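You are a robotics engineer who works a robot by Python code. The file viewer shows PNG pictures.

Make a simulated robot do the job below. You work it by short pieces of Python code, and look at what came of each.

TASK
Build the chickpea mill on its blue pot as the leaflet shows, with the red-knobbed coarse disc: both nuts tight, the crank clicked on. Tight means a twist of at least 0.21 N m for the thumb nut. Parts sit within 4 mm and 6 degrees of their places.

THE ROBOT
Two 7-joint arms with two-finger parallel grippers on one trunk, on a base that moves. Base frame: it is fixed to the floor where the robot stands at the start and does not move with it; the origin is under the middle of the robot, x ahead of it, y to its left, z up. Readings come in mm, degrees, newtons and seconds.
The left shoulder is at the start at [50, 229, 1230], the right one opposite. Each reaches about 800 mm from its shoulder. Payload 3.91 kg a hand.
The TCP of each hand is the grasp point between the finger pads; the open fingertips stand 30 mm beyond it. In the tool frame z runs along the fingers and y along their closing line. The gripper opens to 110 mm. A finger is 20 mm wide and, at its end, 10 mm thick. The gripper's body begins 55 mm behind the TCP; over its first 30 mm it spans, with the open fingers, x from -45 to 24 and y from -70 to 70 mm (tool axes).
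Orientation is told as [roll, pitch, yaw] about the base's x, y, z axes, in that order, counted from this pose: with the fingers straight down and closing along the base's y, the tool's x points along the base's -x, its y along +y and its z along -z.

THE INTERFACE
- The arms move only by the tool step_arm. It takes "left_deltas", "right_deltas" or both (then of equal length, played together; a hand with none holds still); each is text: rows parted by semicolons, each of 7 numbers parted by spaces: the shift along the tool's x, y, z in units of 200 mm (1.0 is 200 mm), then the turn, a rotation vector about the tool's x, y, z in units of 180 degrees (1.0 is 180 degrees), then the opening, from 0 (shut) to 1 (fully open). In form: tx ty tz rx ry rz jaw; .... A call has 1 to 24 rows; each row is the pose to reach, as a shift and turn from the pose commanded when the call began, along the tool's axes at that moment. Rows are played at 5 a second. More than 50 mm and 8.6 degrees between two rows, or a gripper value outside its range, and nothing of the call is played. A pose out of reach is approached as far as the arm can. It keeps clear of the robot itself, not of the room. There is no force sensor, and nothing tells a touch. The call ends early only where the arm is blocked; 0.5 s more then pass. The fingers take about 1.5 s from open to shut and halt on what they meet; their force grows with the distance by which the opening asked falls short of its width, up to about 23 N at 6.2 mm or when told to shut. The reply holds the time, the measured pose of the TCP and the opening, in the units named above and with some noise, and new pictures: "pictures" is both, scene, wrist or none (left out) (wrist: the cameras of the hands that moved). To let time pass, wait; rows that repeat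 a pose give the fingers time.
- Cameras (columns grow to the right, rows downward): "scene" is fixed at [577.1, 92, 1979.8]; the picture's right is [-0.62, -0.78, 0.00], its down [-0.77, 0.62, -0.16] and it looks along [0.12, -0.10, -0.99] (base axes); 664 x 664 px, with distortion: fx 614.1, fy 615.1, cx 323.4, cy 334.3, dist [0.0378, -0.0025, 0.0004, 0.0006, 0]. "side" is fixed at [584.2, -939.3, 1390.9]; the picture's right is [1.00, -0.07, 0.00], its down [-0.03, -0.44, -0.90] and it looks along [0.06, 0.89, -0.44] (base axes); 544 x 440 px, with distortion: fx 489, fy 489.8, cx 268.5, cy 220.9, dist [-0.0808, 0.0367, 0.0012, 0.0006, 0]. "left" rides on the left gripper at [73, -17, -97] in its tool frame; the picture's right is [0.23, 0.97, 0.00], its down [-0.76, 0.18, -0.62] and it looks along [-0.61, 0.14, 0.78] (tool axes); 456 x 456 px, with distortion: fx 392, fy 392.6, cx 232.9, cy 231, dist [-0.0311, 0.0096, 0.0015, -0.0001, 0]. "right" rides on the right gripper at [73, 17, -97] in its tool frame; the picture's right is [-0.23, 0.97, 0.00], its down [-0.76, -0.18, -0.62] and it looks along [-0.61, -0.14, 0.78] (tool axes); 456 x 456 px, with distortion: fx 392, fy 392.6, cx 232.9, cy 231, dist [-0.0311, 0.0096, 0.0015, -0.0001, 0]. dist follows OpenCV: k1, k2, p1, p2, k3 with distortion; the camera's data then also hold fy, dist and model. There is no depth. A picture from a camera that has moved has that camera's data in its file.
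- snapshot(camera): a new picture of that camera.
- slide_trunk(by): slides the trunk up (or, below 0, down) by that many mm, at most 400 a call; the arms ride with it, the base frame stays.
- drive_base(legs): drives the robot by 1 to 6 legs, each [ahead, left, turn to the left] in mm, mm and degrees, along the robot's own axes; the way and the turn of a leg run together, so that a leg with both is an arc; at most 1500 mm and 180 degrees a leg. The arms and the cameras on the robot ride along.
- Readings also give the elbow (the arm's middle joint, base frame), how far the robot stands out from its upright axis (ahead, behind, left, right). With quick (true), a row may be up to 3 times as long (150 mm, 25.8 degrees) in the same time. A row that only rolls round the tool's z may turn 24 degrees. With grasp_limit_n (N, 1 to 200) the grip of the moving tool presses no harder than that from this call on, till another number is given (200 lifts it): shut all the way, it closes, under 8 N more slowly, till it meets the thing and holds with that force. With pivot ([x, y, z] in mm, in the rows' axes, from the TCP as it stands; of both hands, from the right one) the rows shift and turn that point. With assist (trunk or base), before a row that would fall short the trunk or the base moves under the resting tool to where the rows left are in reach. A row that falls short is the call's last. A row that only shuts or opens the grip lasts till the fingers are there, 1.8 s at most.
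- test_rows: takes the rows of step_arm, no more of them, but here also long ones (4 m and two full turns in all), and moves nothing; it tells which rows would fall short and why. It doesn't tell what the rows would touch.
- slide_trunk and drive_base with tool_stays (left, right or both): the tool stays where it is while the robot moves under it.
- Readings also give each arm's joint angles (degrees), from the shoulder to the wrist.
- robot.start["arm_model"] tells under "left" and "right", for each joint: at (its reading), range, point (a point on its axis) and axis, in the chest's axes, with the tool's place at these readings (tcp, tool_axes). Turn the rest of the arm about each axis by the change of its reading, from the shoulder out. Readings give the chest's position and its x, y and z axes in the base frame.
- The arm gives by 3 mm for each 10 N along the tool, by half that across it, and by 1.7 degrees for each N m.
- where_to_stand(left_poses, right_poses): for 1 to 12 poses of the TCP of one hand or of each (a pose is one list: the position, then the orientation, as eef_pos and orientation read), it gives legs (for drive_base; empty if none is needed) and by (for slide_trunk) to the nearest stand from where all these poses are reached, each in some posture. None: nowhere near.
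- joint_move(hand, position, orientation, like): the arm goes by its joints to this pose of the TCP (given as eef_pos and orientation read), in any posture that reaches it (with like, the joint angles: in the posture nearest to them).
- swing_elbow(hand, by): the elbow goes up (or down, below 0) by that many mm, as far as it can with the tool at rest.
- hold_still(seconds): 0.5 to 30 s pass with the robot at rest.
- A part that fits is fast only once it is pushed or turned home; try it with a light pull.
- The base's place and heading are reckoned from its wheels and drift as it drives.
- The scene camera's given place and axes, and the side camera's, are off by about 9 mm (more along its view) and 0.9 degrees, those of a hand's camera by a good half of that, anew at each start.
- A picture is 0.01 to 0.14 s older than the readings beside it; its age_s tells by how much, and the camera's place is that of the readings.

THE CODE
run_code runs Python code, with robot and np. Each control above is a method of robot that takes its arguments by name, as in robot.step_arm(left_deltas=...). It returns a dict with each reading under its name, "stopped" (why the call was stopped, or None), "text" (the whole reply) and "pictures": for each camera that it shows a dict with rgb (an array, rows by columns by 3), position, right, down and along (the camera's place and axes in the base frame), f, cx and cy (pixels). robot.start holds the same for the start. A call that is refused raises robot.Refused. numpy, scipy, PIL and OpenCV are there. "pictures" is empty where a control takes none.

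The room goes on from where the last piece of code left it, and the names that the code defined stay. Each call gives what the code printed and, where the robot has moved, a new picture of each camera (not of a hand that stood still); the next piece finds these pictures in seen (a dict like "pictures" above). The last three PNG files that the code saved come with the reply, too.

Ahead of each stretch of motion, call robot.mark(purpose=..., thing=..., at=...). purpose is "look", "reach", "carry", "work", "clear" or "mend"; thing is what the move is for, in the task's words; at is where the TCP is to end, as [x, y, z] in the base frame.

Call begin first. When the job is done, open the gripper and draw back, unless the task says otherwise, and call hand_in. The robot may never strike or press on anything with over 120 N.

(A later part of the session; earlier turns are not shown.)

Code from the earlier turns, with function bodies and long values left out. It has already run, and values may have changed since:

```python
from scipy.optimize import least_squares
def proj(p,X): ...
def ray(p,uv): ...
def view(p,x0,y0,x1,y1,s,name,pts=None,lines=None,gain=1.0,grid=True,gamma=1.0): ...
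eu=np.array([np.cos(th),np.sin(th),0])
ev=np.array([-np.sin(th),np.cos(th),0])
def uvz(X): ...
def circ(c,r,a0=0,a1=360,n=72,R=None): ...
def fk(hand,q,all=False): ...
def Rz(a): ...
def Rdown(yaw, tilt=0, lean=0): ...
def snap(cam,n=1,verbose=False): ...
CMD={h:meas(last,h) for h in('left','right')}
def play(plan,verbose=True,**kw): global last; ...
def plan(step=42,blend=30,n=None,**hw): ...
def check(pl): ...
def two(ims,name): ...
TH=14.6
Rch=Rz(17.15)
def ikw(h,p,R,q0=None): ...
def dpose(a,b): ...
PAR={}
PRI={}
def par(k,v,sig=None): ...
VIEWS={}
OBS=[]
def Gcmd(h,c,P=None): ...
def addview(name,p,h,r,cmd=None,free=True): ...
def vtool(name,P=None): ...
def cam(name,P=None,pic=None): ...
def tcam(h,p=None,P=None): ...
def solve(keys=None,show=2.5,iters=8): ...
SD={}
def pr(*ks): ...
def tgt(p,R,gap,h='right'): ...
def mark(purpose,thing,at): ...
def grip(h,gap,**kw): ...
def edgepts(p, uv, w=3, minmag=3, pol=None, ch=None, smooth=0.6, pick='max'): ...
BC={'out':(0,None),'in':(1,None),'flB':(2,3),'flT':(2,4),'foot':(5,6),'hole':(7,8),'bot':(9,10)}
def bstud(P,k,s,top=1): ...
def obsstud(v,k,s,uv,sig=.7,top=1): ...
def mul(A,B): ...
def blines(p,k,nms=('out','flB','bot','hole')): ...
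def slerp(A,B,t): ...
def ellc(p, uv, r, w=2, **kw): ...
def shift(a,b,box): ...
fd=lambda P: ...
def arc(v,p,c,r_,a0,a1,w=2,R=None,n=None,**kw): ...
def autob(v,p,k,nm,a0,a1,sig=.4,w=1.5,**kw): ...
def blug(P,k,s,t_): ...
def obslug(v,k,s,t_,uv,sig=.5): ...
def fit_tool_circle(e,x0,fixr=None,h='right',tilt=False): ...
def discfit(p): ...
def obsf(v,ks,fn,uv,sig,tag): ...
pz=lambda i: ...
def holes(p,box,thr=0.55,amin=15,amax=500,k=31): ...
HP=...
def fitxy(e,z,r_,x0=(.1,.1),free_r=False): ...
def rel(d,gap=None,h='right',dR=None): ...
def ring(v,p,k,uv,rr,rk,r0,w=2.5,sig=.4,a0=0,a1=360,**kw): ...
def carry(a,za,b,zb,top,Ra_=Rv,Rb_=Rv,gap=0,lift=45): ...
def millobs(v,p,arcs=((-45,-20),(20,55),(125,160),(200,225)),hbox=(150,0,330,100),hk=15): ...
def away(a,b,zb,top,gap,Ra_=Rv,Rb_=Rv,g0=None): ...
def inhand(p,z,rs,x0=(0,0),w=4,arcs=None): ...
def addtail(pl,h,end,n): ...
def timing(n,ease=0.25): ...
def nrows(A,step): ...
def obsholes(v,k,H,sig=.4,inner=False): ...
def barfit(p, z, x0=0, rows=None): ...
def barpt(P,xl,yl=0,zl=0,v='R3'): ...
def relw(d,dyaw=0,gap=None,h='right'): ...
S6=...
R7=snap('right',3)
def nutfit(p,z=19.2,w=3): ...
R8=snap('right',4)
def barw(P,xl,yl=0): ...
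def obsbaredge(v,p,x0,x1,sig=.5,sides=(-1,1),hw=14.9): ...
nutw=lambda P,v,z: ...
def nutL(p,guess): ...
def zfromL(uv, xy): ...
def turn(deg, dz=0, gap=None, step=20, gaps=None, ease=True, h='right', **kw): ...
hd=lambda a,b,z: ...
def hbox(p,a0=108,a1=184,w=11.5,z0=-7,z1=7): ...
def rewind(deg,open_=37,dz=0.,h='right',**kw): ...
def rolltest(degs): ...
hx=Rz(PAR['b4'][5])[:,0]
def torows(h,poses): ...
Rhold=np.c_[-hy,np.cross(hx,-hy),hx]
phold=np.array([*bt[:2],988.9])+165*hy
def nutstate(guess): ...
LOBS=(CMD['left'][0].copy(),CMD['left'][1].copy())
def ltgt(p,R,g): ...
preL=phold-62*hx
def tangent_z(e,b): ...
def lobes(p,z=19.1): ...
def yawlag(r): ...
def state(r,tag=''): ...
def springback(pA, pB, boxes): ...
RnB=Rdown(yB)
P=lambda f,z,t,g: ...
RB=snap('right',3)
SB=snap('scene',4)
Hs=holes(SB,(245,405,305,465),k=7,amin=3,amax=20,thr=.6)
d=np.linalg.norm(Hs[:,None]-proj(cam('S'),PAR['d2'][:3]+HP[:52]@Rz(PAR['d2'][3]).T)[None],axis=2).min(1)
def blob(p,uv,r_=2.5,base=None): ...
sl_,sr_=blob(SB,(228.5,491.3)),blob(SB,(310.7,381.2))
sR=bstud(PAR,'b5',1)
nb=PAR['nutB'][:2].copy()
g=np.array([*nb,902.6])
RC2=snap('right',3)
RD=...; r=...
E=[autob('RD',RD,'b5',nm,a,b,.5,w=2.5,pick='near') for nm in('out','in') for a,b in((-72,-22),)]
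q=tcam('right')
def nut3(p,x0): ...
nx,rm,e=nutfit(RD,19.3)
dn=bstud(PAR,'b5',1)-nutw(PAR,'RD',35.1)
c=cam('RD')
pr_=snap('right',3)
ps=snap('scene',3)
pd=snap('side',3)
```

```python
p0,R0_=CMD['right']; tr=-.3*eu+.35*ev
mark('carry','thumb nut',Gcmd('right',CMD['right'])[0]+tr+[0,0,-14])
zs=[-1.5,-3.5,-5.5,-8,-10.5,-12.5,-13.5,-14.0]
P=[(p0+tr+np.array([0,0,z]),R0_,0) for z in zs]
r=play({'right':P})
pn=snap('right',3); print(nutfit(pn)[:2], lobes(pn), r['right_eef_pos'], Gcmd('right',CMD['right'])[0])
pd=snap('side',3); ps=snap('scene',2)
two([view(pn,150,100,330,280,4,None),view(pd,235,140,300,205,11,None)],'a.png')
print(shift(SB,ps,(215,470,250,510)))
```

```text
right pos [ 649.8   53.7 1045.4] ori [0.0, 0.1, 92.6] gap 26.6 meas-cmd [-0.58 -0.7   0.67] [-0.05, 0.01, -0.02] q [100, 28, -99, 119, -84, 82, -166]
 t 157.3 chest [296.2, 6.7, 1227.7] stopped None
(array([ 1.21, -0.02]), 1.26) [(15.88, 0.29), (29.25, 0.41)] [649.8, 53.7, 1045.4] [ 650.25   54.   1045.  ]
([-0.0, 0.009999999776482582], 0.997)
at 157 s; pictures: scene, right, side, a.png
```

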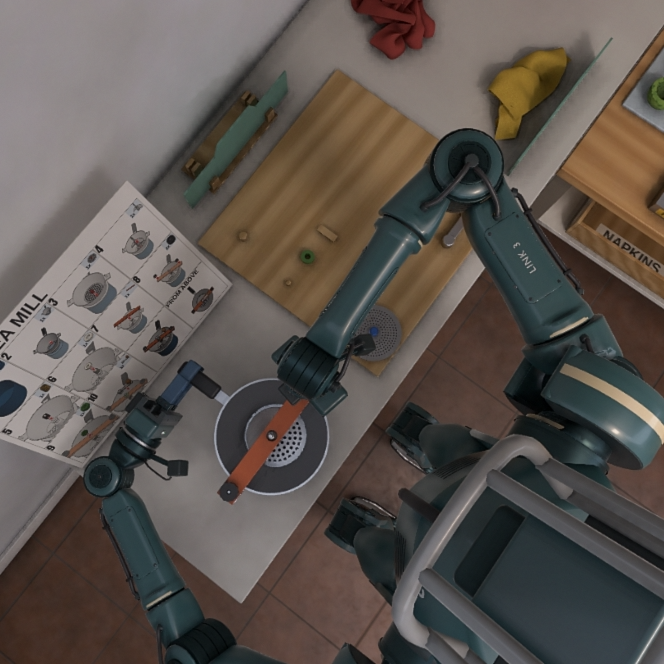

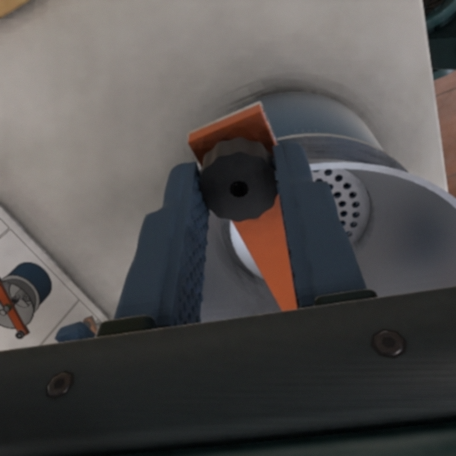

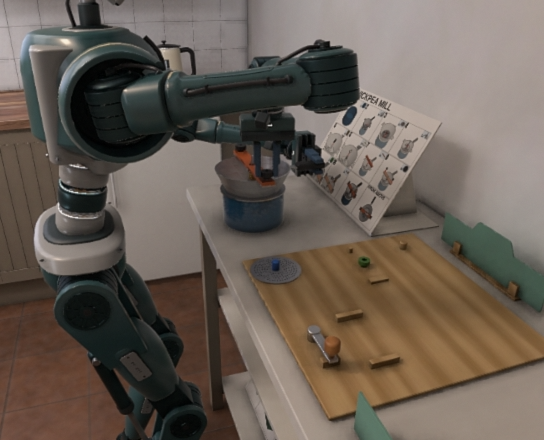

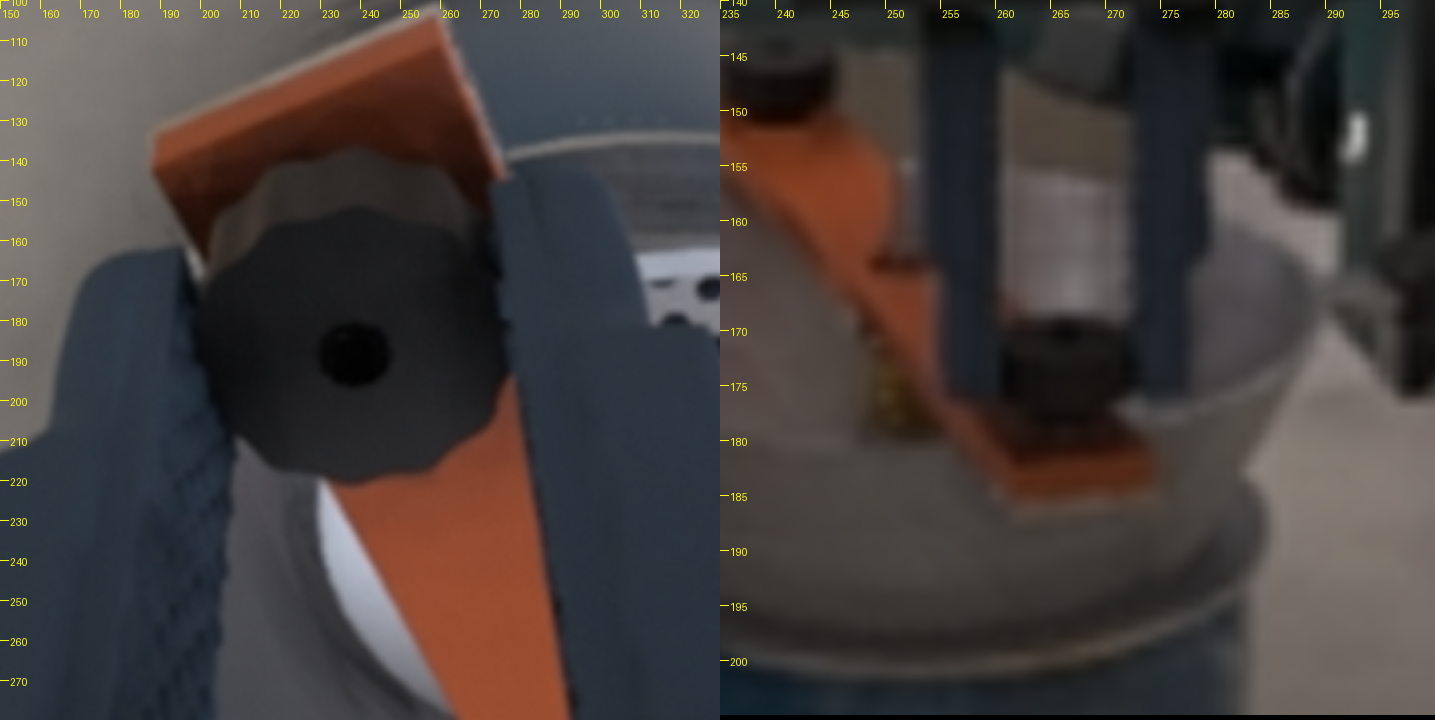

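```python
addview('RE',pn,'right',r,free=False)
c=cam('RE')
e1=autob('RE',pn,'b5','out',-72,-10,w=3); e2=autob('RE',pn,'b5','in',-72,-10,w=2)
H=holes(pn,(300,150,380,250),amin=6,amax=100,k=15); print(len(H),len(e1),len(e2))
Hh=obsholes('RE','d2',H); print(len(Hh))
OBS[:]=[o for o in OBS if len(np.atleast_1d(o[2](PAR)))>0]
solve(['vRE']); print(vtool('RE')[0], vtool('RD')[0], Gcmd('right',CMD['right'])[0], SD['vRE'])
print('fk',Rch@fk('right',r['right_joint angles'])[0]-Rch@fk('right',VIEWS['RD']['q'])[0])
view(pn,150,80,456,320,3,'a.png',pts=np.vstack([e1,e2,Hh]))
```

```text
13 7 9
10
cost 5.5 its 2
[ 650.42   53.82 1045.29] [ 651.01   53.38 1059.14] [ 650.25   54.   1045.  ] [0.23 0.25 0.43 0.05 0.07 0.08]
fk [ -0.33   0.55 -13.62]
at 157 s; pictures: a.png
```

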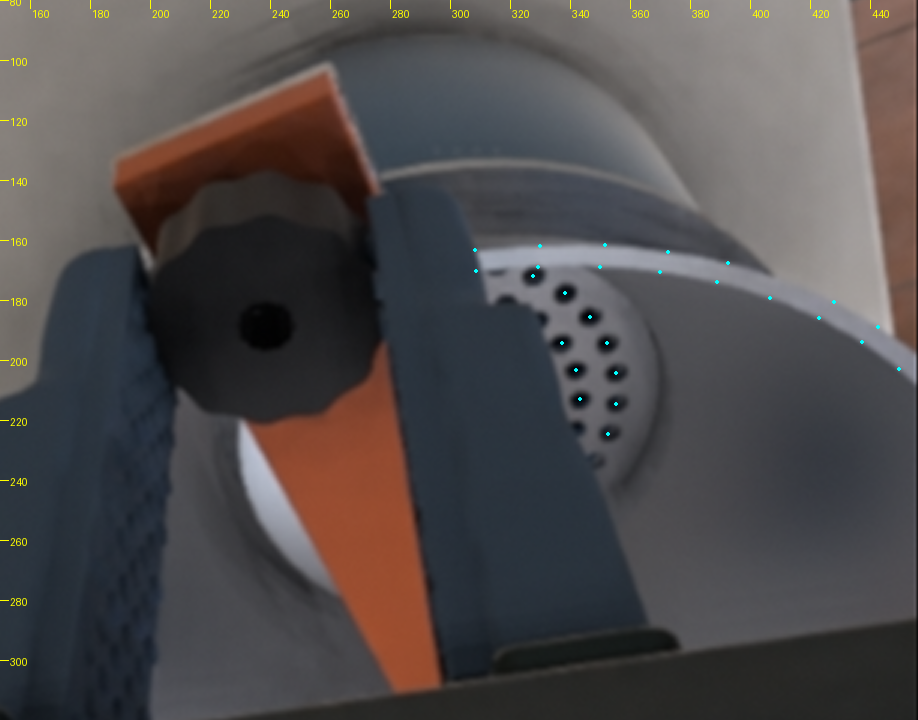

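```python
print(rolltest([328]))
p0,R0_=CMD['right']; ax=p0+R0_@np.array([1.2,-.03,0])
n=17; w=np.ones(n); w[0]=w[-1]=.5; s=np.cumsum(w)/w.sum()
P=[]
for t in s:
    Rt=R0_@Rz(328*t); P.append((ax-Rt@np.array([1.2,-.03,0])+np.array([0,0,-(min(1,t*8)*.7+.9*t)]),Rt,0))
mark('work','thumb nut',Gcmd('right',P[-1][:2])[0])
try:
    r=play({'right':P})
    pn=state(r); print(nutfit(pn)[:2]); ps=snap('scene',2); print(shift(SB,ps,(215,470,250,510)))
    print('fk',Rch@fk('right',r['right_joint angles'])[0]-Rch@fk('right',VIEWS['RD']['q'])[0], CMD['right'][0]-VIEWS['RD']['cmd'][0])
    view(pn,100,60,400,320,3,'a.png')
except robot.Refused as e: print('refused',e)
```

```text
every row is in reach
right pos [ 650.5   52.7 1045.3] ori [-0.1, 0.0, 124.6] gap 26.6 meas-cmd [ 0.74 -1.47  2.17] [0.11, -0.07, -0.02] q [114, 24, -115, 119, -76, 68, 160]
 t 161.1 chest [295.5, 6.9, 1232.0] stopped None
 lag fk/reading (-0.09, -0.0) gap 26.6 q7 159.8 lobes [(15.17, 0.32), (1.21, 0.31)] left [781.5, 205.4, 988.7]
(array([ 1.12, -0.01]), 2.14)
([0.07000000029802322, 0.10999999940395355], 0.994)
fk [ -0.82  -0.02 -18.89] [ -1.     0.04 -15.6 ]
at 161 s; pictures: scene, right, side, a.png
```

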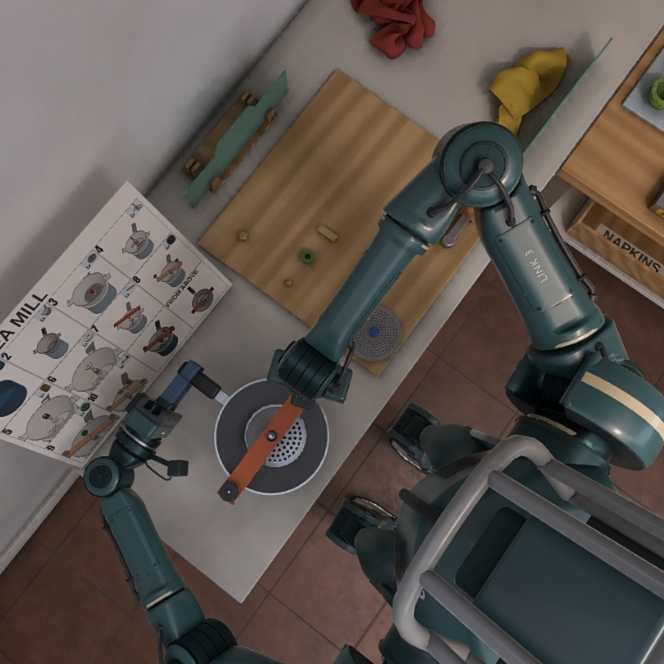

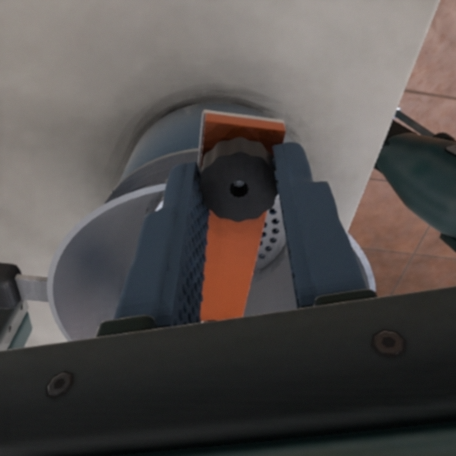

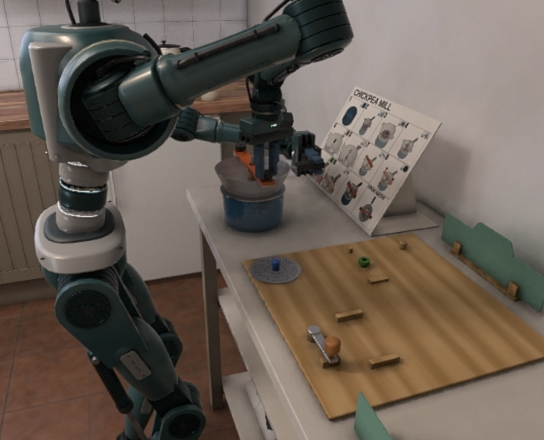

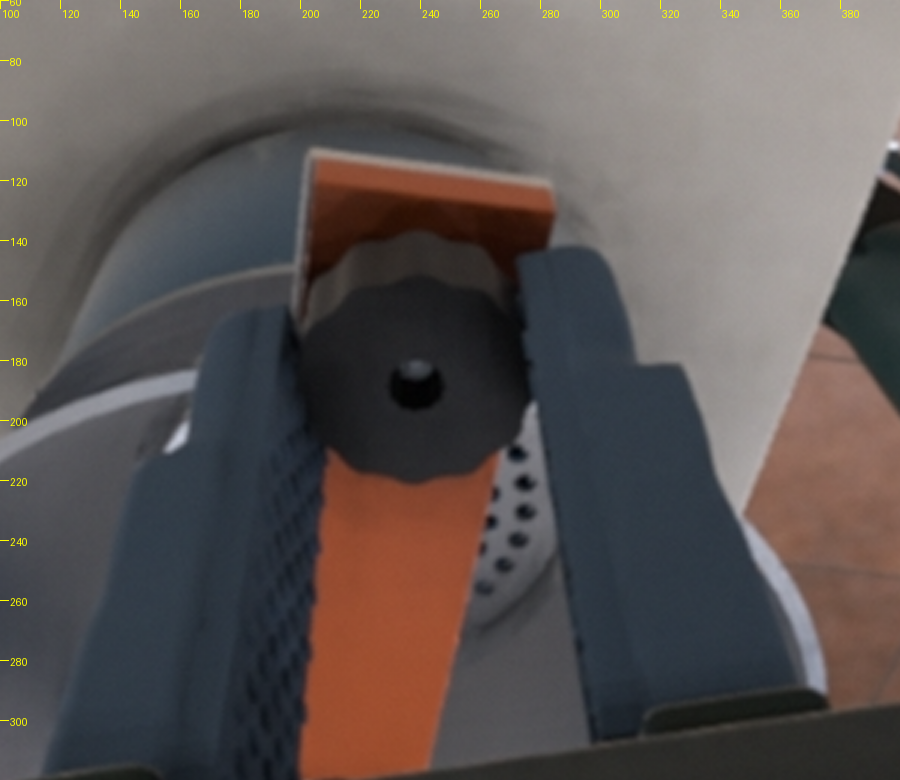

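```python
print(rolltest([-330,330]))
p0,R0_=CMD['right']; p1=np.r_[ax[:2],p0[2]+1.0]
n=14; s=np.arange(1,n+1)/n
P=[(p0,R0_,37)]+[(p0+(p1-p0)*t,R0_@Rz(-330*t),37) for t in s]+[(p1,R0_@Rz(-330),0)]
mark('work','thumb nut',Gcmd('right',(p1,R0_))[0]+[0,0,-.9])
r=play({'right':P}); pn=state(r,'regrip'); print(nutfit(pn)[:2]); pA=pn
if not r['stopped'] and 25<r['right_finger_gap']<28.5:
    r=turn(330,.9); pn=state(r,'stroke2'); print(nutfit(pn)[:2])
ps=snap('scene',2); print(shift(SB,ps,(215,470,250,510)))
two([view(pA,150,100,330,280,4,None),view(pn,150,100,330,280,4,None)],'a.png')
```

```text
every row is in reach
right pos [ 649.8   53.  1043.7] ori [0.1, -0.2, 94.7] gap 26.6 meas-cmd [-0.67 -0.2  -0.43] [0.24, 0.13, 0.08] q [100, 28, -99, 119, -85, 82, -168]
 t 165.4 chest [296.5, 6.9, 1231.8] stopped None
regrip lag fk/reading (0.18, 0.1) gap 26.6 q7 -168.2 lobes [(14.37, 0.37), (13.53, 0.4)] left [781.4, 205.3, 988.7]
(array([ 0.26, -0.06]), 0.32)
right pos [ 649.7   52.4 1043.3] ori [-0.1, -0.1, 124.7] gap 26.6 meas-cmd [-0.77 -0.8   0.07] [0.19, -0.01, 0.08] q [114, 24, -115, 119, -76, 68, 160]
 t 169.3 chest [296.7, 6.9, 1231.5] stopped None
stroke2 lag fk/reading (0.1, 0.1) gap 26.6 q7 159.5 lobes [(14.65, 0.36), (13.9, 0.37)] left [781.8, 205.3, 988.7]
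(array([ 0.26, -0.1 ]), 0.43)
([0.15000000596046448, -0.1599999964237213], 0.988)
at 169 s; pictures: scene, side, a.png
```

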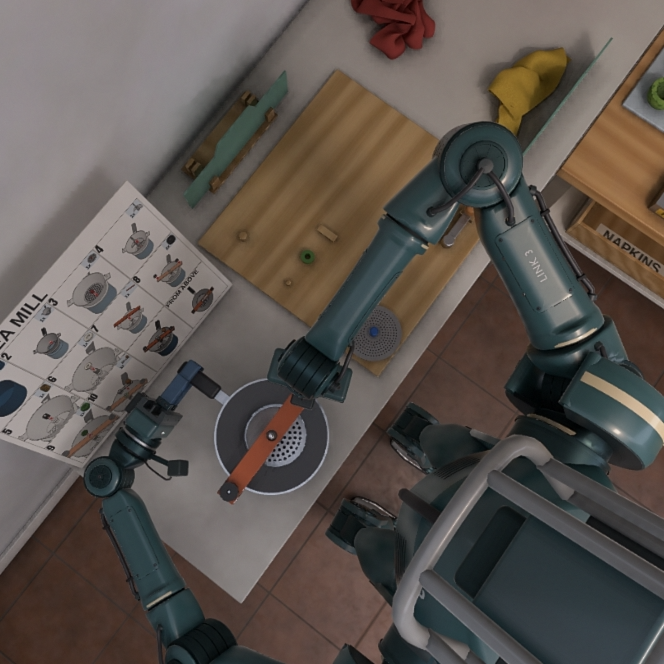

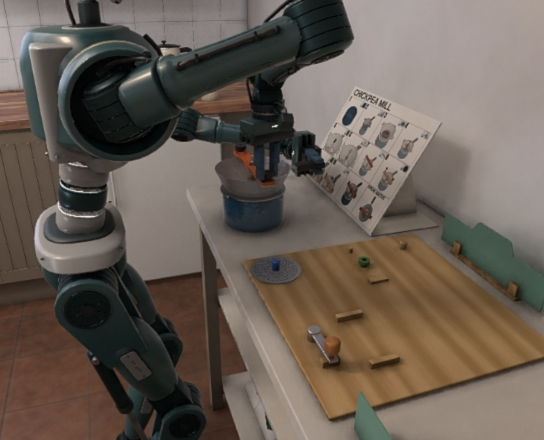

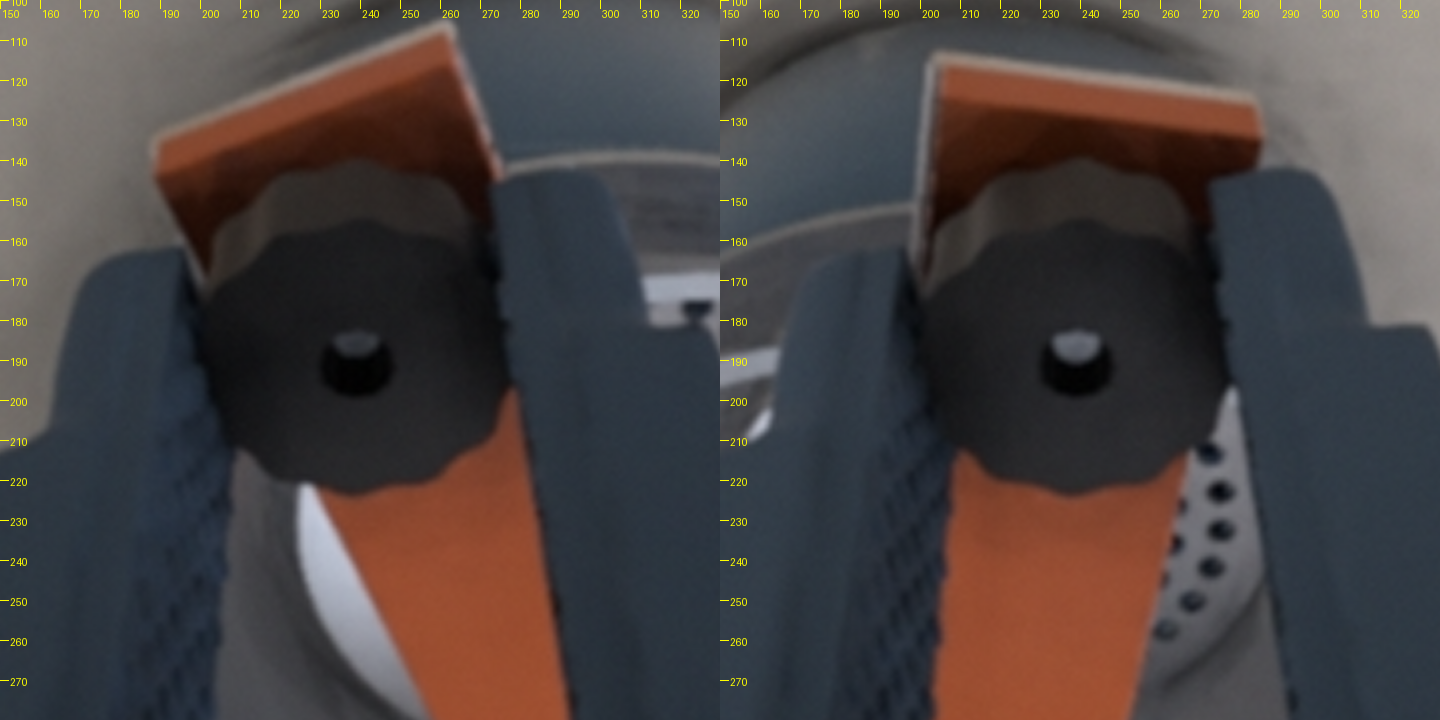

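```python
mark('work','thumb nut',Gcmd('right',CMD['right'])[0]+[0,0,-1.8])
r=rewind(330); pn=state(r,'regrip'); print(nutfit(pn)[:2]); l0=lobes(pn)
assert not r['stopped'] and 25<r['right_finger_gap']<28.5
r=turn(330,.9); pA=state(r,'stroke3'); print(nutfit(pA)[:2]); l1=lobes(pA)
if not r['stopped'] and abs(l1[0][0]-l0[0][0])<1.5 and abs(yawlag(r)[0])<.35:
    r=rewind(330); pn=state(r,'regrip'); print(nutfit(pn)[:2])
    assert not r['stopped'] and 25<r['right_finger_gap']<28.5
    r=turn(330,.9); pn=state(r,'stroke4'); print(nutfit(pn)[:2])
ps=snap('scene',2); print(shift(SB,ps,(215,470,250,510)))
two([view(pA,150,100,330,280,4,None),view(pn,150,100,330,280,4,None)],'a.png')
```

```text
right pos [ 649.9   52.4 1043.4] ori [-0.1, -0.2, 94.8] gap 26.6 meas-cmd [-0.57 -0.8   0.17] [0.26, -0.07, 0.18] q [100, 28, -99, 119, -85, 82, -168]
 t 173.4 chest [296.7, 6.8, 1230.3] stopped None
regrip lag fk/reading (0.22, 0.2) gap 26.6 q7 -168.3 lobes [(14.64, 0.35), (14.11, 0.4)] left [781.7, 205.3, 988.7]
(array([ 0.27, -0.09]), 0.45)
right pos [ 650.9   53.4 1042.9] ori [0.0, 0.0, 124.6] gap 26.4 meas-cmd [0.43 0.2  0.57] [0.05, 0.02, -0.02] q [114, 24, -114, 119, -77, 68, 160]
 t 177.4 chest [296.7, 6.8, 1230.6] stopped None
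stroke3 lag fk/reading (-0.12, -0.0) gap 26.4 q7 159.9 lobes [(14.86, 0.36), (14.39, 0.37)] left [781.7, 205.4, 988.7]
(array([ 0.25, -0.06]), 0.91)
right pos [ 651.1   53.2 1043.2] ori [0.2, 0.0, 94.9] gap 26.7 meas-cmd [0.63 0.   0.87] [0.03, 0.22, 0.28] q [99, 28, -99, 119, -85, 82, -168]
 t 181.5 chest [296.7, 6.9, 1230.4] stopped None
regrip lag fk/reading (0.27, 0.3) gap 26.7 q7 -168.4 lobes [(14.73, 0.37), (14.63, 0.4)] left [781.7, 205.3, 988.7]
(array([ 0.11, -0.06]), 0.63)
right pos [ 650.2   51.9 1041.2] ori [0.1, 0.0, 124.7] gap 26.4 meas-cmd [-0.27 -1.3  -0.23] [-0.01, 0.1, 0.08] q [113, 24, -113, 119, -77, 69, 160]
 t 185.5 chest [295.8, 7.5, 1229.8] stopped None
stroke4 lag fk/reading (0.08, 0.1) gap 26.4 q7 159.9 lobes [(14.71, 0.36), (14.59, 0.36)] left [781.6, 205.3, 988.7]
(array([ 0.05, -0.07]), 1.0)
([-0.18000000715255737, 0.09000000357627869], 0.986)
at 185 s; pictures: scene, side, a.png
```

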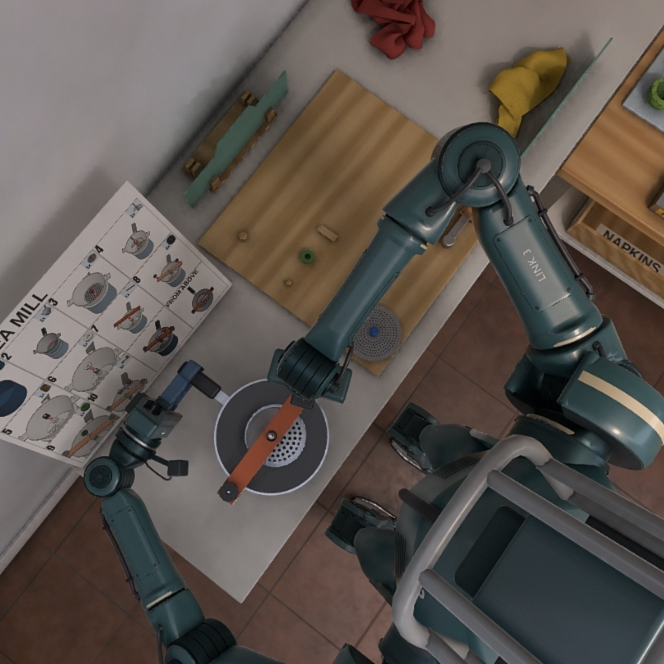

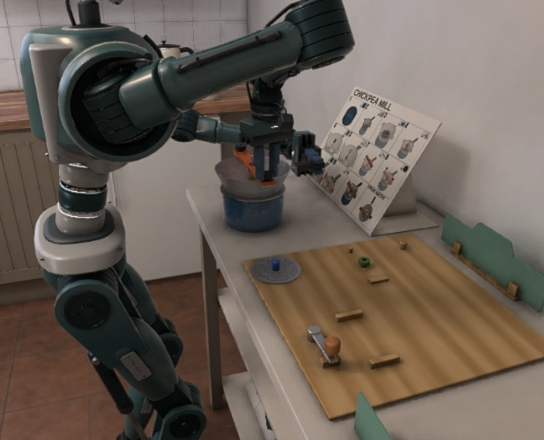

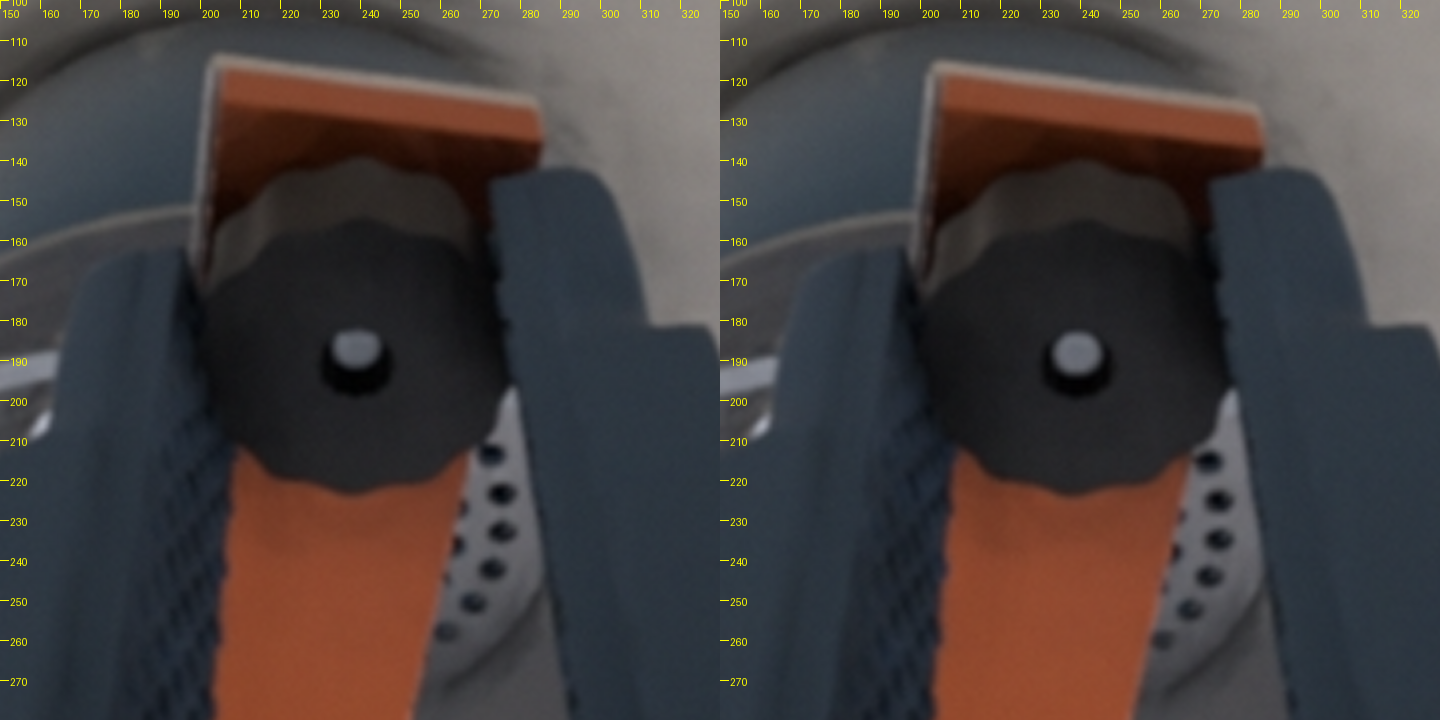

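```python
mark('work','thumb nut',Gcmd('right',CMD['right'])[0]+[0,0,-.5])
r=rewind(330); pn=state(r,'regrip'); print(nutfit(pn)[:2])
assert not r['stopped'] and 25<r['right_finger_gap']<28.5
r=turn(150,.4); pn=state(r,'150')
ps=snap('scene',2); print(shift(SB,ps,(215,470,250,510)))
view(pn,100,60,400,320,3,'a.png')
```

```text
right pos [ 650.1   51.9 1041.4] ori [-0.1, -0.2, 94.7] gap 26.9 meas-cmd [-0.37 -1.3  -0.03] [0.26, -0.07, 0.08] q [98, 28, -99, 119, -86, 82, -168]
 t 190.0 chest [295.2, 6.9, 1233.6] stopped None
regrip lag fk/reading (0.09, 0.1) gap 26.9 q7 -167.8 lobes [(14.85, 0.36), (14.84, 0.43)] left [781.5, 205.2, 988.7]
(array([ 0.11, -0.05]), 0.91)
right pos [ 650.1   51.5 1041.1] ori [-0.1, -0.2, -54.5] gap 26.9 meas-cmd [-0.37 -1.7   0.07] [-0.17, -0.02, 0.88] q [104, 27, -104, 119, -82, 78, -19]
 t 192.2 chest [296.1, 5.0, 1227.0] stopped None
150 lag fk/reading (0.8, 0.9) gap 26.9 q7 -19.2 lobes [(13.66, 0.36), (13.68, 0.34)] left [781.6, 204.9, 988.7]
([-0.3499999940395355, 0.07000000029802322], 0.961)
at 192 s; pictures: scene, right, side, a.png
```

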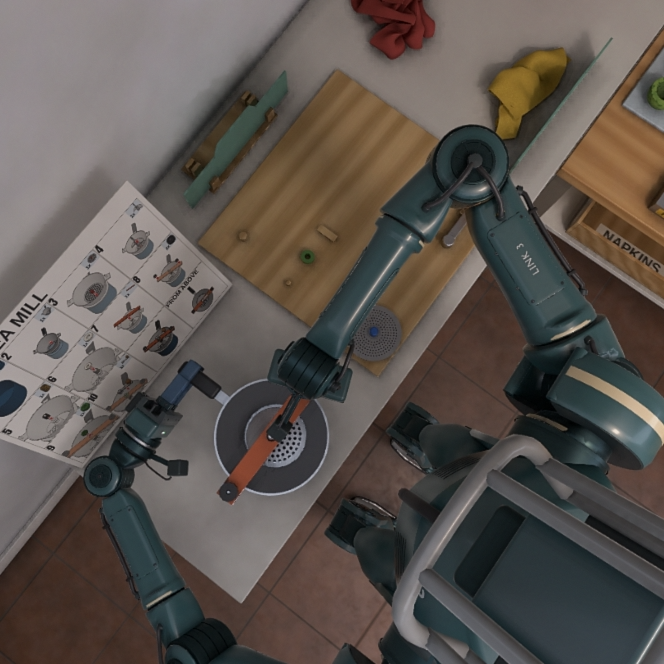

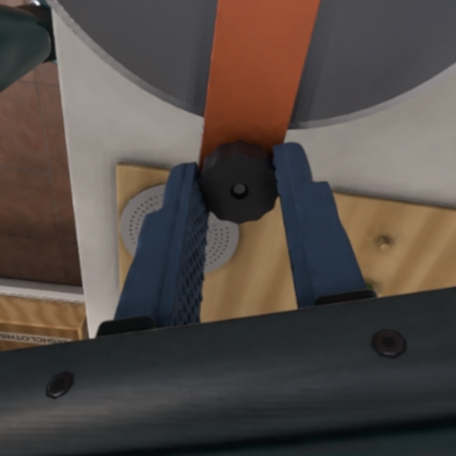

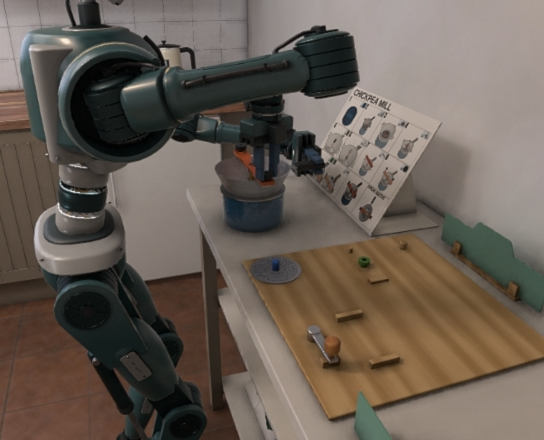

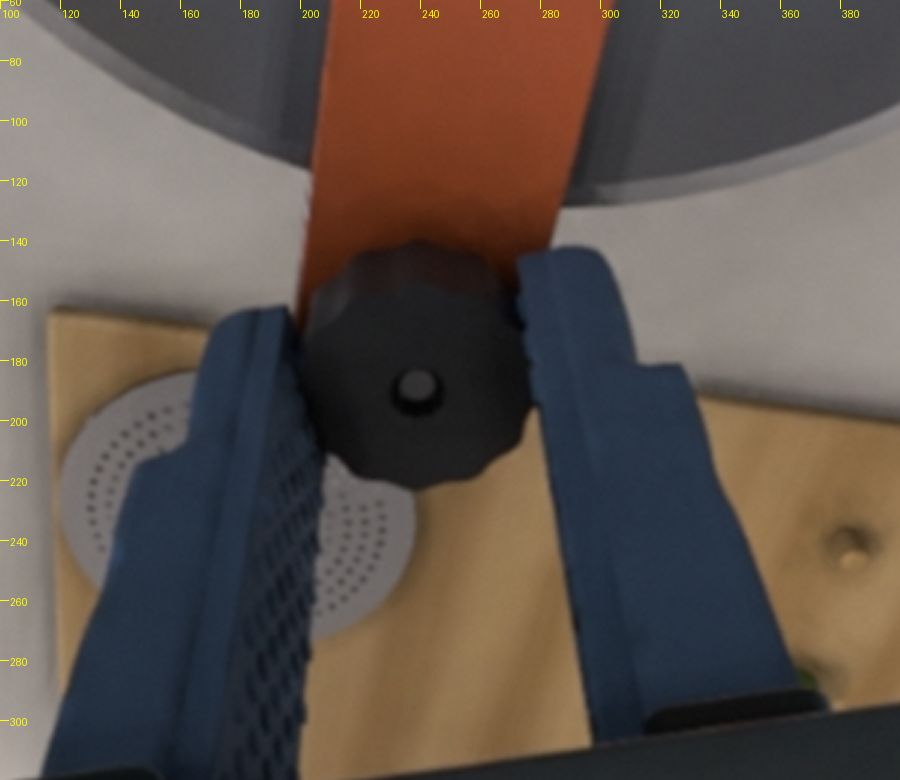

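```python
r=turn(18,0,step=6,ease=False); pA=state(r,'168'); pA=snap('right',3)
ps=snap('scene',2); print(shift(SB,ps,(215,470,250,510)))
view(pA,100,60,400,320,3,'a.png')
```

```text
right pos [ 650.   52. 1041.] ori [0.0, 0.0, -73.0] gap 27.1 meas-cmd [-0.47 -1.2  -0.03] [0.05, 0.02, 0.38] q [105, 27, -104, 119, -82, 77, -1]
 t 193.3 chest [296.1, 5.1, 1227.0] stopped None
168 lag fk/reading (0.41, 0.4) gap 27.1 q7 -0.9 lobes [(0.01, 0.37), (29.38, 0.3)] left [781.7, 205.2, 988.7]
([-0.3700000047683716, 0.20000000298023224], 0.953)
at 193 s; pictures: scene, right, side, a.png
```

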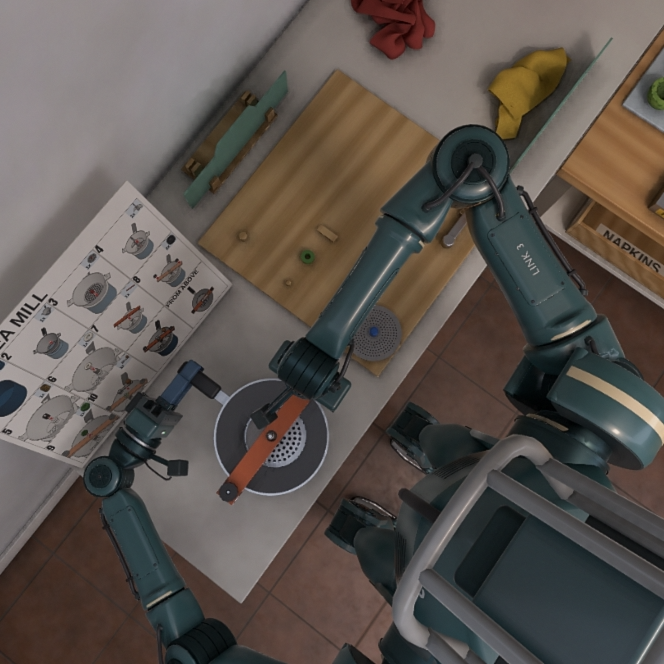

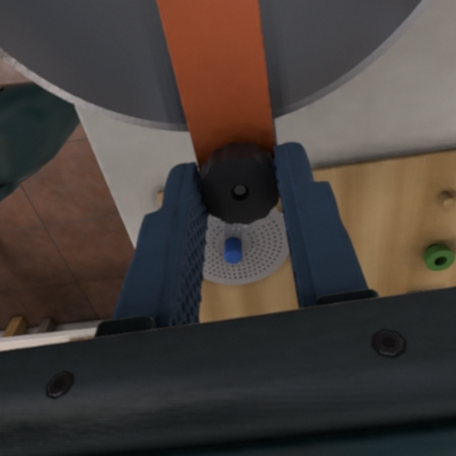

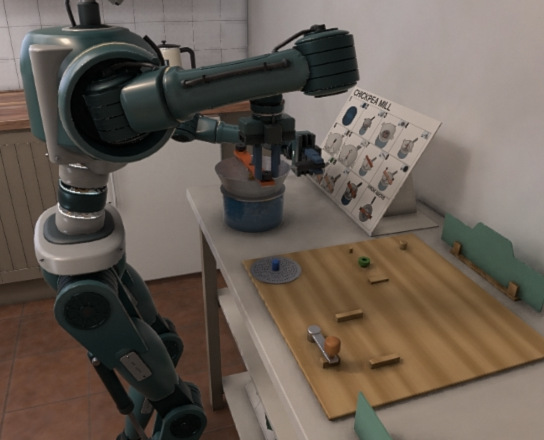

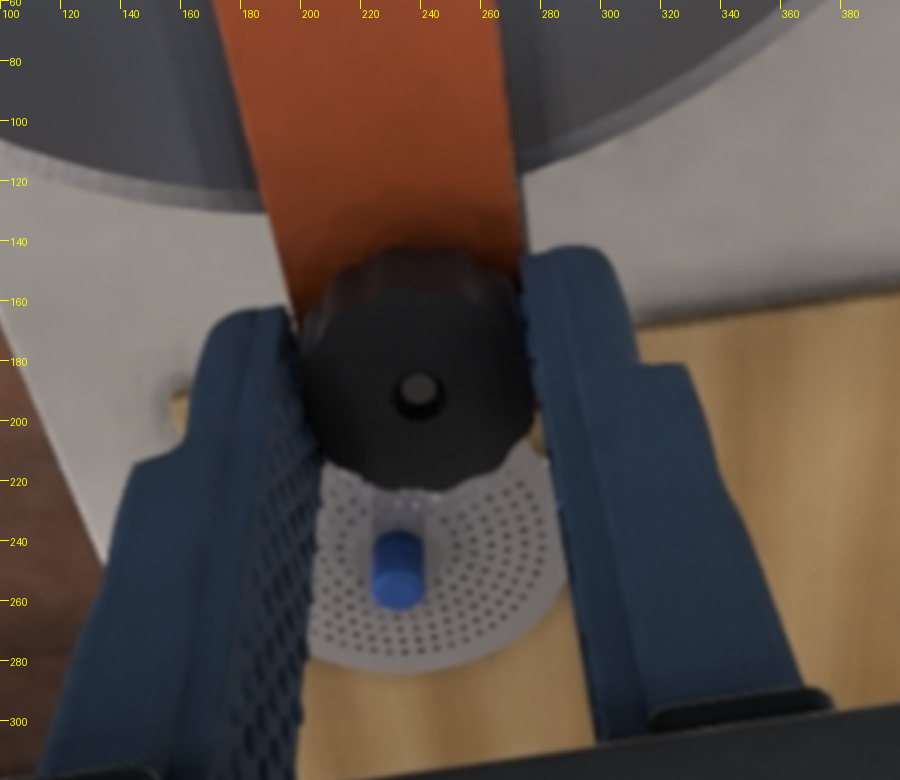

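```python
mark('clear','thumb nut',Gcmd('right',CMD['right'])[0])
r=grip('right',40); pB=snap('right',3); print(yawlag(r))
b_dist=500
print(springback(pA,pB,[(0,30,90,200),(0,230,90,335),(400,160,456,280),(340,140,400,200)]))
ps=snap('scene',4); SC=ps
addview('RF',pB,'right',r)
two([view(SB,200,460,270,520,8,None),view(ps,200,460,270,520,8,None)],'a.png')
view(pB,0,0,456,456,2,'b.png')
```

```text
right pos [ 650.1   52.  1041.1] ori [-0.1, 0.0, -73.5] gap 39.8 meas-cmd [-0.37 -1.2   0.07] [0.02, 0.11, -0.12] q [105, 27, -104, 119, -82, 77, 0]
 t 193.8 chest [296.1, 5.0, 1227.0] stopped None
(-0.09, -0.1)
[(0.74, [1.01, 2.89], 0.995), (0.1, [-0.68, 2.51], 0.409), (0.52, [2.19, -1.14], 0.985), (4.62, [17.13, -3.8], 0.824)]
at 194 s; pictures: scene, right, side, a.png, b.png
```

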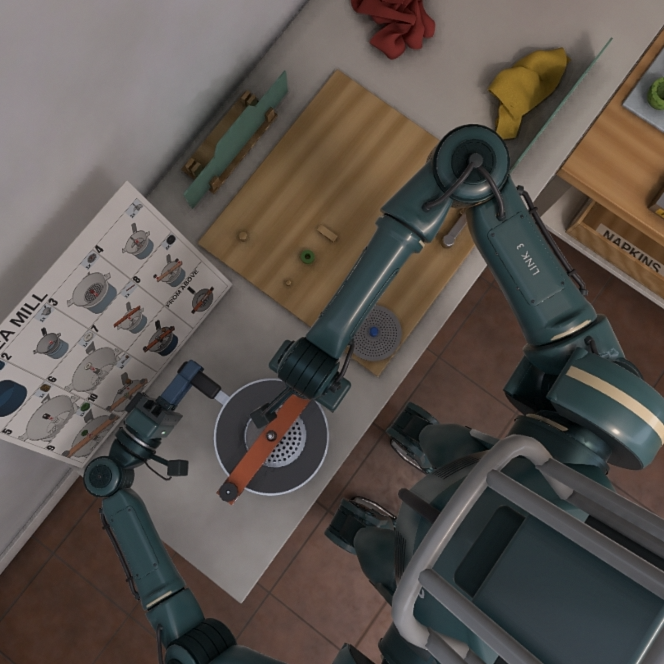

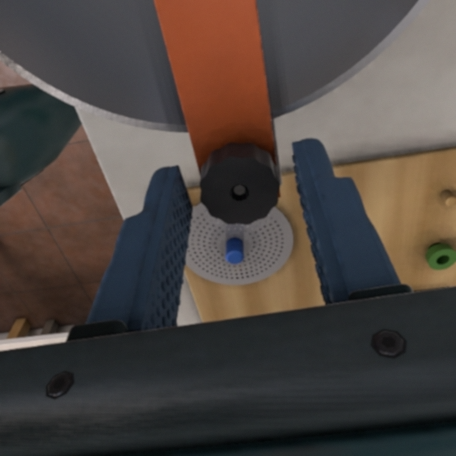

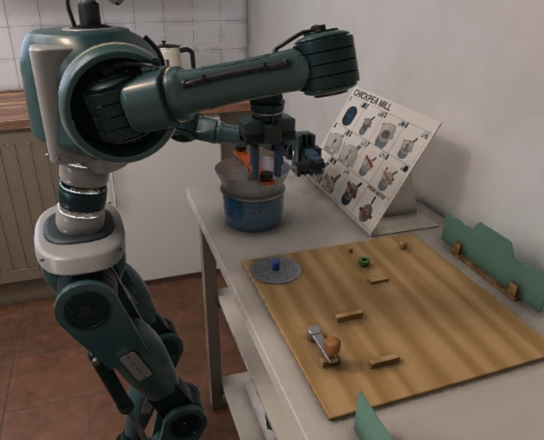

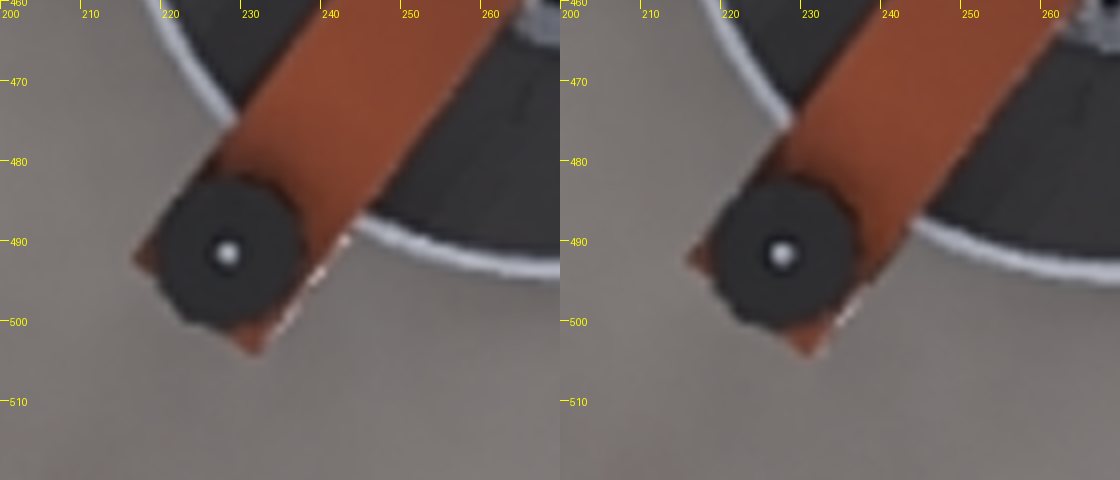

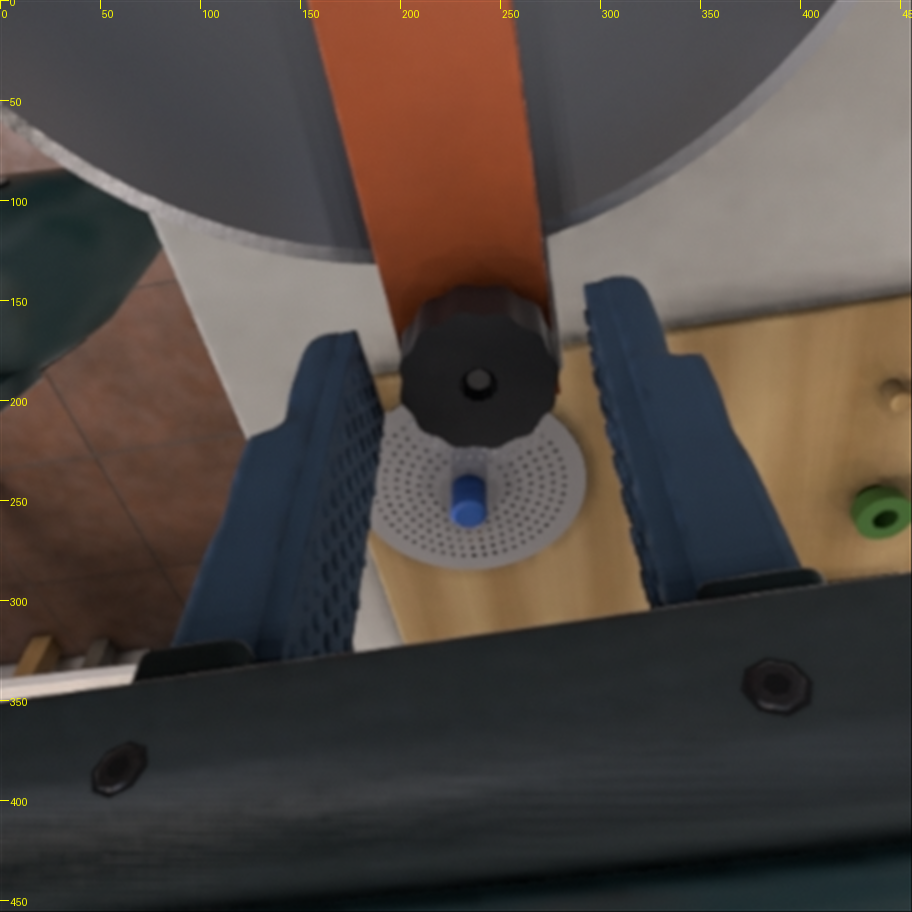

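```python
print(BC); print(LOBS, Gcmd('left',LOBS)); print(preL,phold,hx,Rhold)
for k in ['pot','b4','b5','d1','d2','tip','bar','green','crankhub']: print(k,PAR[k],SD.get(k))
print([ (o[0],o[1]) for o in OBS if any(k in o[1] for k in ['b5','d2','tip','bar','green','crankhub','pot'])])
print(list(PAR))
```

```text
{'out': (0, None), 'in': (1, None), 'flB': (2, 3), 'flT': (2, 4), 'foot': (5, 6), 'hole': (7, 8), 'bot': (9, 10)}
(array([ 561.99,  393.36, 1082.  ]), array([[-0.09,  0.99,  0.07],
       [ 0.81,  0.11, -0.57],
       [-0.57, -0.  , -0.82]])) (array([ 562.28,  393.23, 1081.66]), array([[-0.09,  0.99,  0.07],
       [ 0.81,  0.11, -0.57],
       [-0.57,  0.  , -0.82]]))
[769.16 255.2  988.9 ] [784.73 195.18 988.9 ] [ 0.25 -0.97 -0.  ] [[-0.97  0.    0.25]
 [-0.25  0.   -0.97]
 [-0.   -1.   -0.  ]]
pot [625.37 153.03 943.88  74.49] [0.31 0.32 0.38 0.19]
b4 [625.01 153.69 998.43   0.03   0.03 -75.45] [0.17 0.15 0.26 0.06 0.06 0.09]
b5 [624.63 153.21 998.42   0.03  -0.01 -75.53] [0.2  0.19 0.31 0.1  0.1  0.16]
d1 [624.82 154.06 915.07  -0.06] [0.18 0.16 0.35 0.09]
d2 [624.42 153.59 915.08  -0.16] [0.21 0.22 0.41 0.2 ]
tip [ 624.78  153.97 1028.55] [0.24 0.2  0.4 ]
bar [ 624.5   153.59 1007.15  -75.52] [0.21 0.36 0.31 0.07]
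green [843.67 -91.75 882.8 ] [0.27 0.23 0.47]
crankhub [ 704.42 -312.69  886.73] [0.39 0.34 0.56]
[('S:green', ['S', 'green']), ('D:green', ['D', 'green']), ('S:crankhub', ['S', 'crankhub']), ('D:crankhub', ['D', 'crankhub']), ('Ra:green', ['vRa', 'heright', 'green']), ('Lb:green', ['vLb', 'heleft', 'green']), ('S:c:pot', ['S', 'pot']), ('D:c:pot', ['D', 'pot']), ('La:c:pot', ['vLa', 'heleft', 'pot']), ('Lb:c:pot', ['vLb', 'heleft', 'pot']), ('Re:c:pot', ['vRe', 'heright', 'pot']), ('seat', ['b4', 'B', 'pot']), ('Rq:tip', ['vRq', 'heright', 'tip']), ('S:tip', ['S', 'tip']), ('Lb:sh', ['vLb', 'heleft', 'tip']), ('tipaxis', ['tip', 'd1']), ('Rr:c:greenrgi', ['vRr', 'heright', 'green', 'rgi']), ('Rr:c:greenrgo', ['vRr', 'heright', 'green', 'rgo']), ('Rt:c:tipsh', ['vRt', 'heright', 'tip']), ('Rw:c:greenrgi', ['vRw', 'heright', 'green', 'rgi']), ('R1:c:crankhubt', ['vR1', 'heright', 'crankhub', 'rch']), ('R3:tip', ['vR3', 'heright', 'tip']), ('S:baredge', ['S', 'bar']), ('S:baredge', ['S', 'bar']), ('S:barC', ['S', 'bar']), ('Lb:barC2', ['vLb', 'heleft', 'bar']), ('Lb:barL2', ['vLb', 'heleft', 'bar', 'B']), ('R8:baredge', ['vR8', 'heright', 'bar']), ('R8:baredge', ['vR8', 'heright', 'bar']), ('b5z', ['b4', 'b5']), ('S:b5:out15', ['S', 'b5', 'B']), ('S:b5:out105', ['S', 'b5', 'B']), ('S:b5:out200', ['S', 'b5', 'B']), ('S:holes', ['S', 'd2']), ('d2tie', ['b4', 'b5', 'd1', 'd2']), ('S:b5:stud-1', ['S', 'b5', 'B']), ('S:b5:stud1', ['S', 'b5', 'B']), ('RD:b5:out-72', ['vRD', 'heright', 'b5', 'B']), ('RD:b5:in-72', ['vRD', 'heright', 'b5', 'B']), ('RD:holes', ['vRD', 'heright', 'd2']), ('RE:b5:out-72', ['vRE', 'heright', 'b5', 'B']), ('RE:b5:in-72', ['vRE', 'heright', 'b5', 'B']), ('RE:holes', ['vRE', 'heright', 'd2'])]
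['S', 'D', 'heleft', 'Gleft', 'heright', 'Gright', 'fing', 'vRa', 'vLa', 'vRb', 'vLb', 'nutA', 'nutB', 'green', 'washer', 'spring', 'red', 'blue', 'barL', 'barC', 'barR', 'crankhub', 'crankknob', 'studN_top', 'studF_top', 'lugN1', 'lugN2', 'lugF2', 'shaft_top', 'board_NL', 'board_NR', 'table_NL', 'blade_tip', 'pot', 'rim0', 'vRc', 'vRd', 'B', 'b0', 'b1', 'vRe', 'b2', 'vRf', 'b3', 'b4', 'vRg', 'vRh', 'disc', 'lug', 'vRi', 'vRj', 'vRm', 'pad', 'vRn', 'vRo', 'd1', 'vRp', 'vRq', 'vRr', 'tip', 'rwi', 'rwo', 'rgi', 'rgo', 'rso', 'rsi', 'vRt', 'vRu', 'vRw', 'vRy', 'vRz', 'vR1', 'rbc', 'rbe', 'rch', 'vR3', 'barh', 'vR6', 'rni', 'vR8', 'bar', 'vLA', 'vRB', 'b5', 'd2', 'vRD', 'vRE', 'vRF']
at 194 s; pictures: none, as the robot has not moved
```

```python
par('b6',PAR['b5'].copy()); PRI['b6']=(PAR['b5'].copy(),np.array([3,3,.2,.1,.1,2]))
E=[autob('S',SC,'b6','out',a,b,w=1.8) for a,b in((15,85),(105,165),(200,255))]
E+=[autob('RF',pB,'b6','out',a,b,w=4) for a,b in((-45,-14),(14,40))]
sl=blob(SC,(227.6,491.6),2.2); print(sl, blob(SB,(228.4,491.6),2.2))
obsf('S',['b6','B'],lambda P:bstud(P,'b6',-1),sl,.3,'b6stud')
sr=ellc(pB,(239.5,190),6,2)[0]; print(sr, proj(cam('RF'),bstud(PAR,'b5',1)))
obsf('RF',['b6','B'],lambda P:bstud(P,'b6',1),sr,.8,'b6stud')
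OBS[:]=[o for o in OBS if len(np.atleast_1d(o[2](PAR)))>0]
solve(['b6','vRF']); pr('b6'); print(PAR['b6'][:2]-PAR['pot'][:2], vtool('RF')[0]-Gcmd('right',CMD['right'])[0])
view(SC,200,370,340,510,6.5,'a.png',pts=np.vstack(E[:3]))
view(pB,0,0,456,300,2,'b.png',pts=np.vstack(E[3:]))
```

```text
[227.7  491.61] [228.5  491.53]
[239.09 189.71] [[240.91 188.77]]
cost 7.6 its 3
b6 [624.44, 153.9, 998.47, 0.02, -0.0, -75.78] +- [0.15, 0.17, 0.19, 0.1, 0.1, 0.15]
[-0.93  0.88] [-0.11  0.14 -0.16]
at 194 s; pictures: a.png, b.png
```

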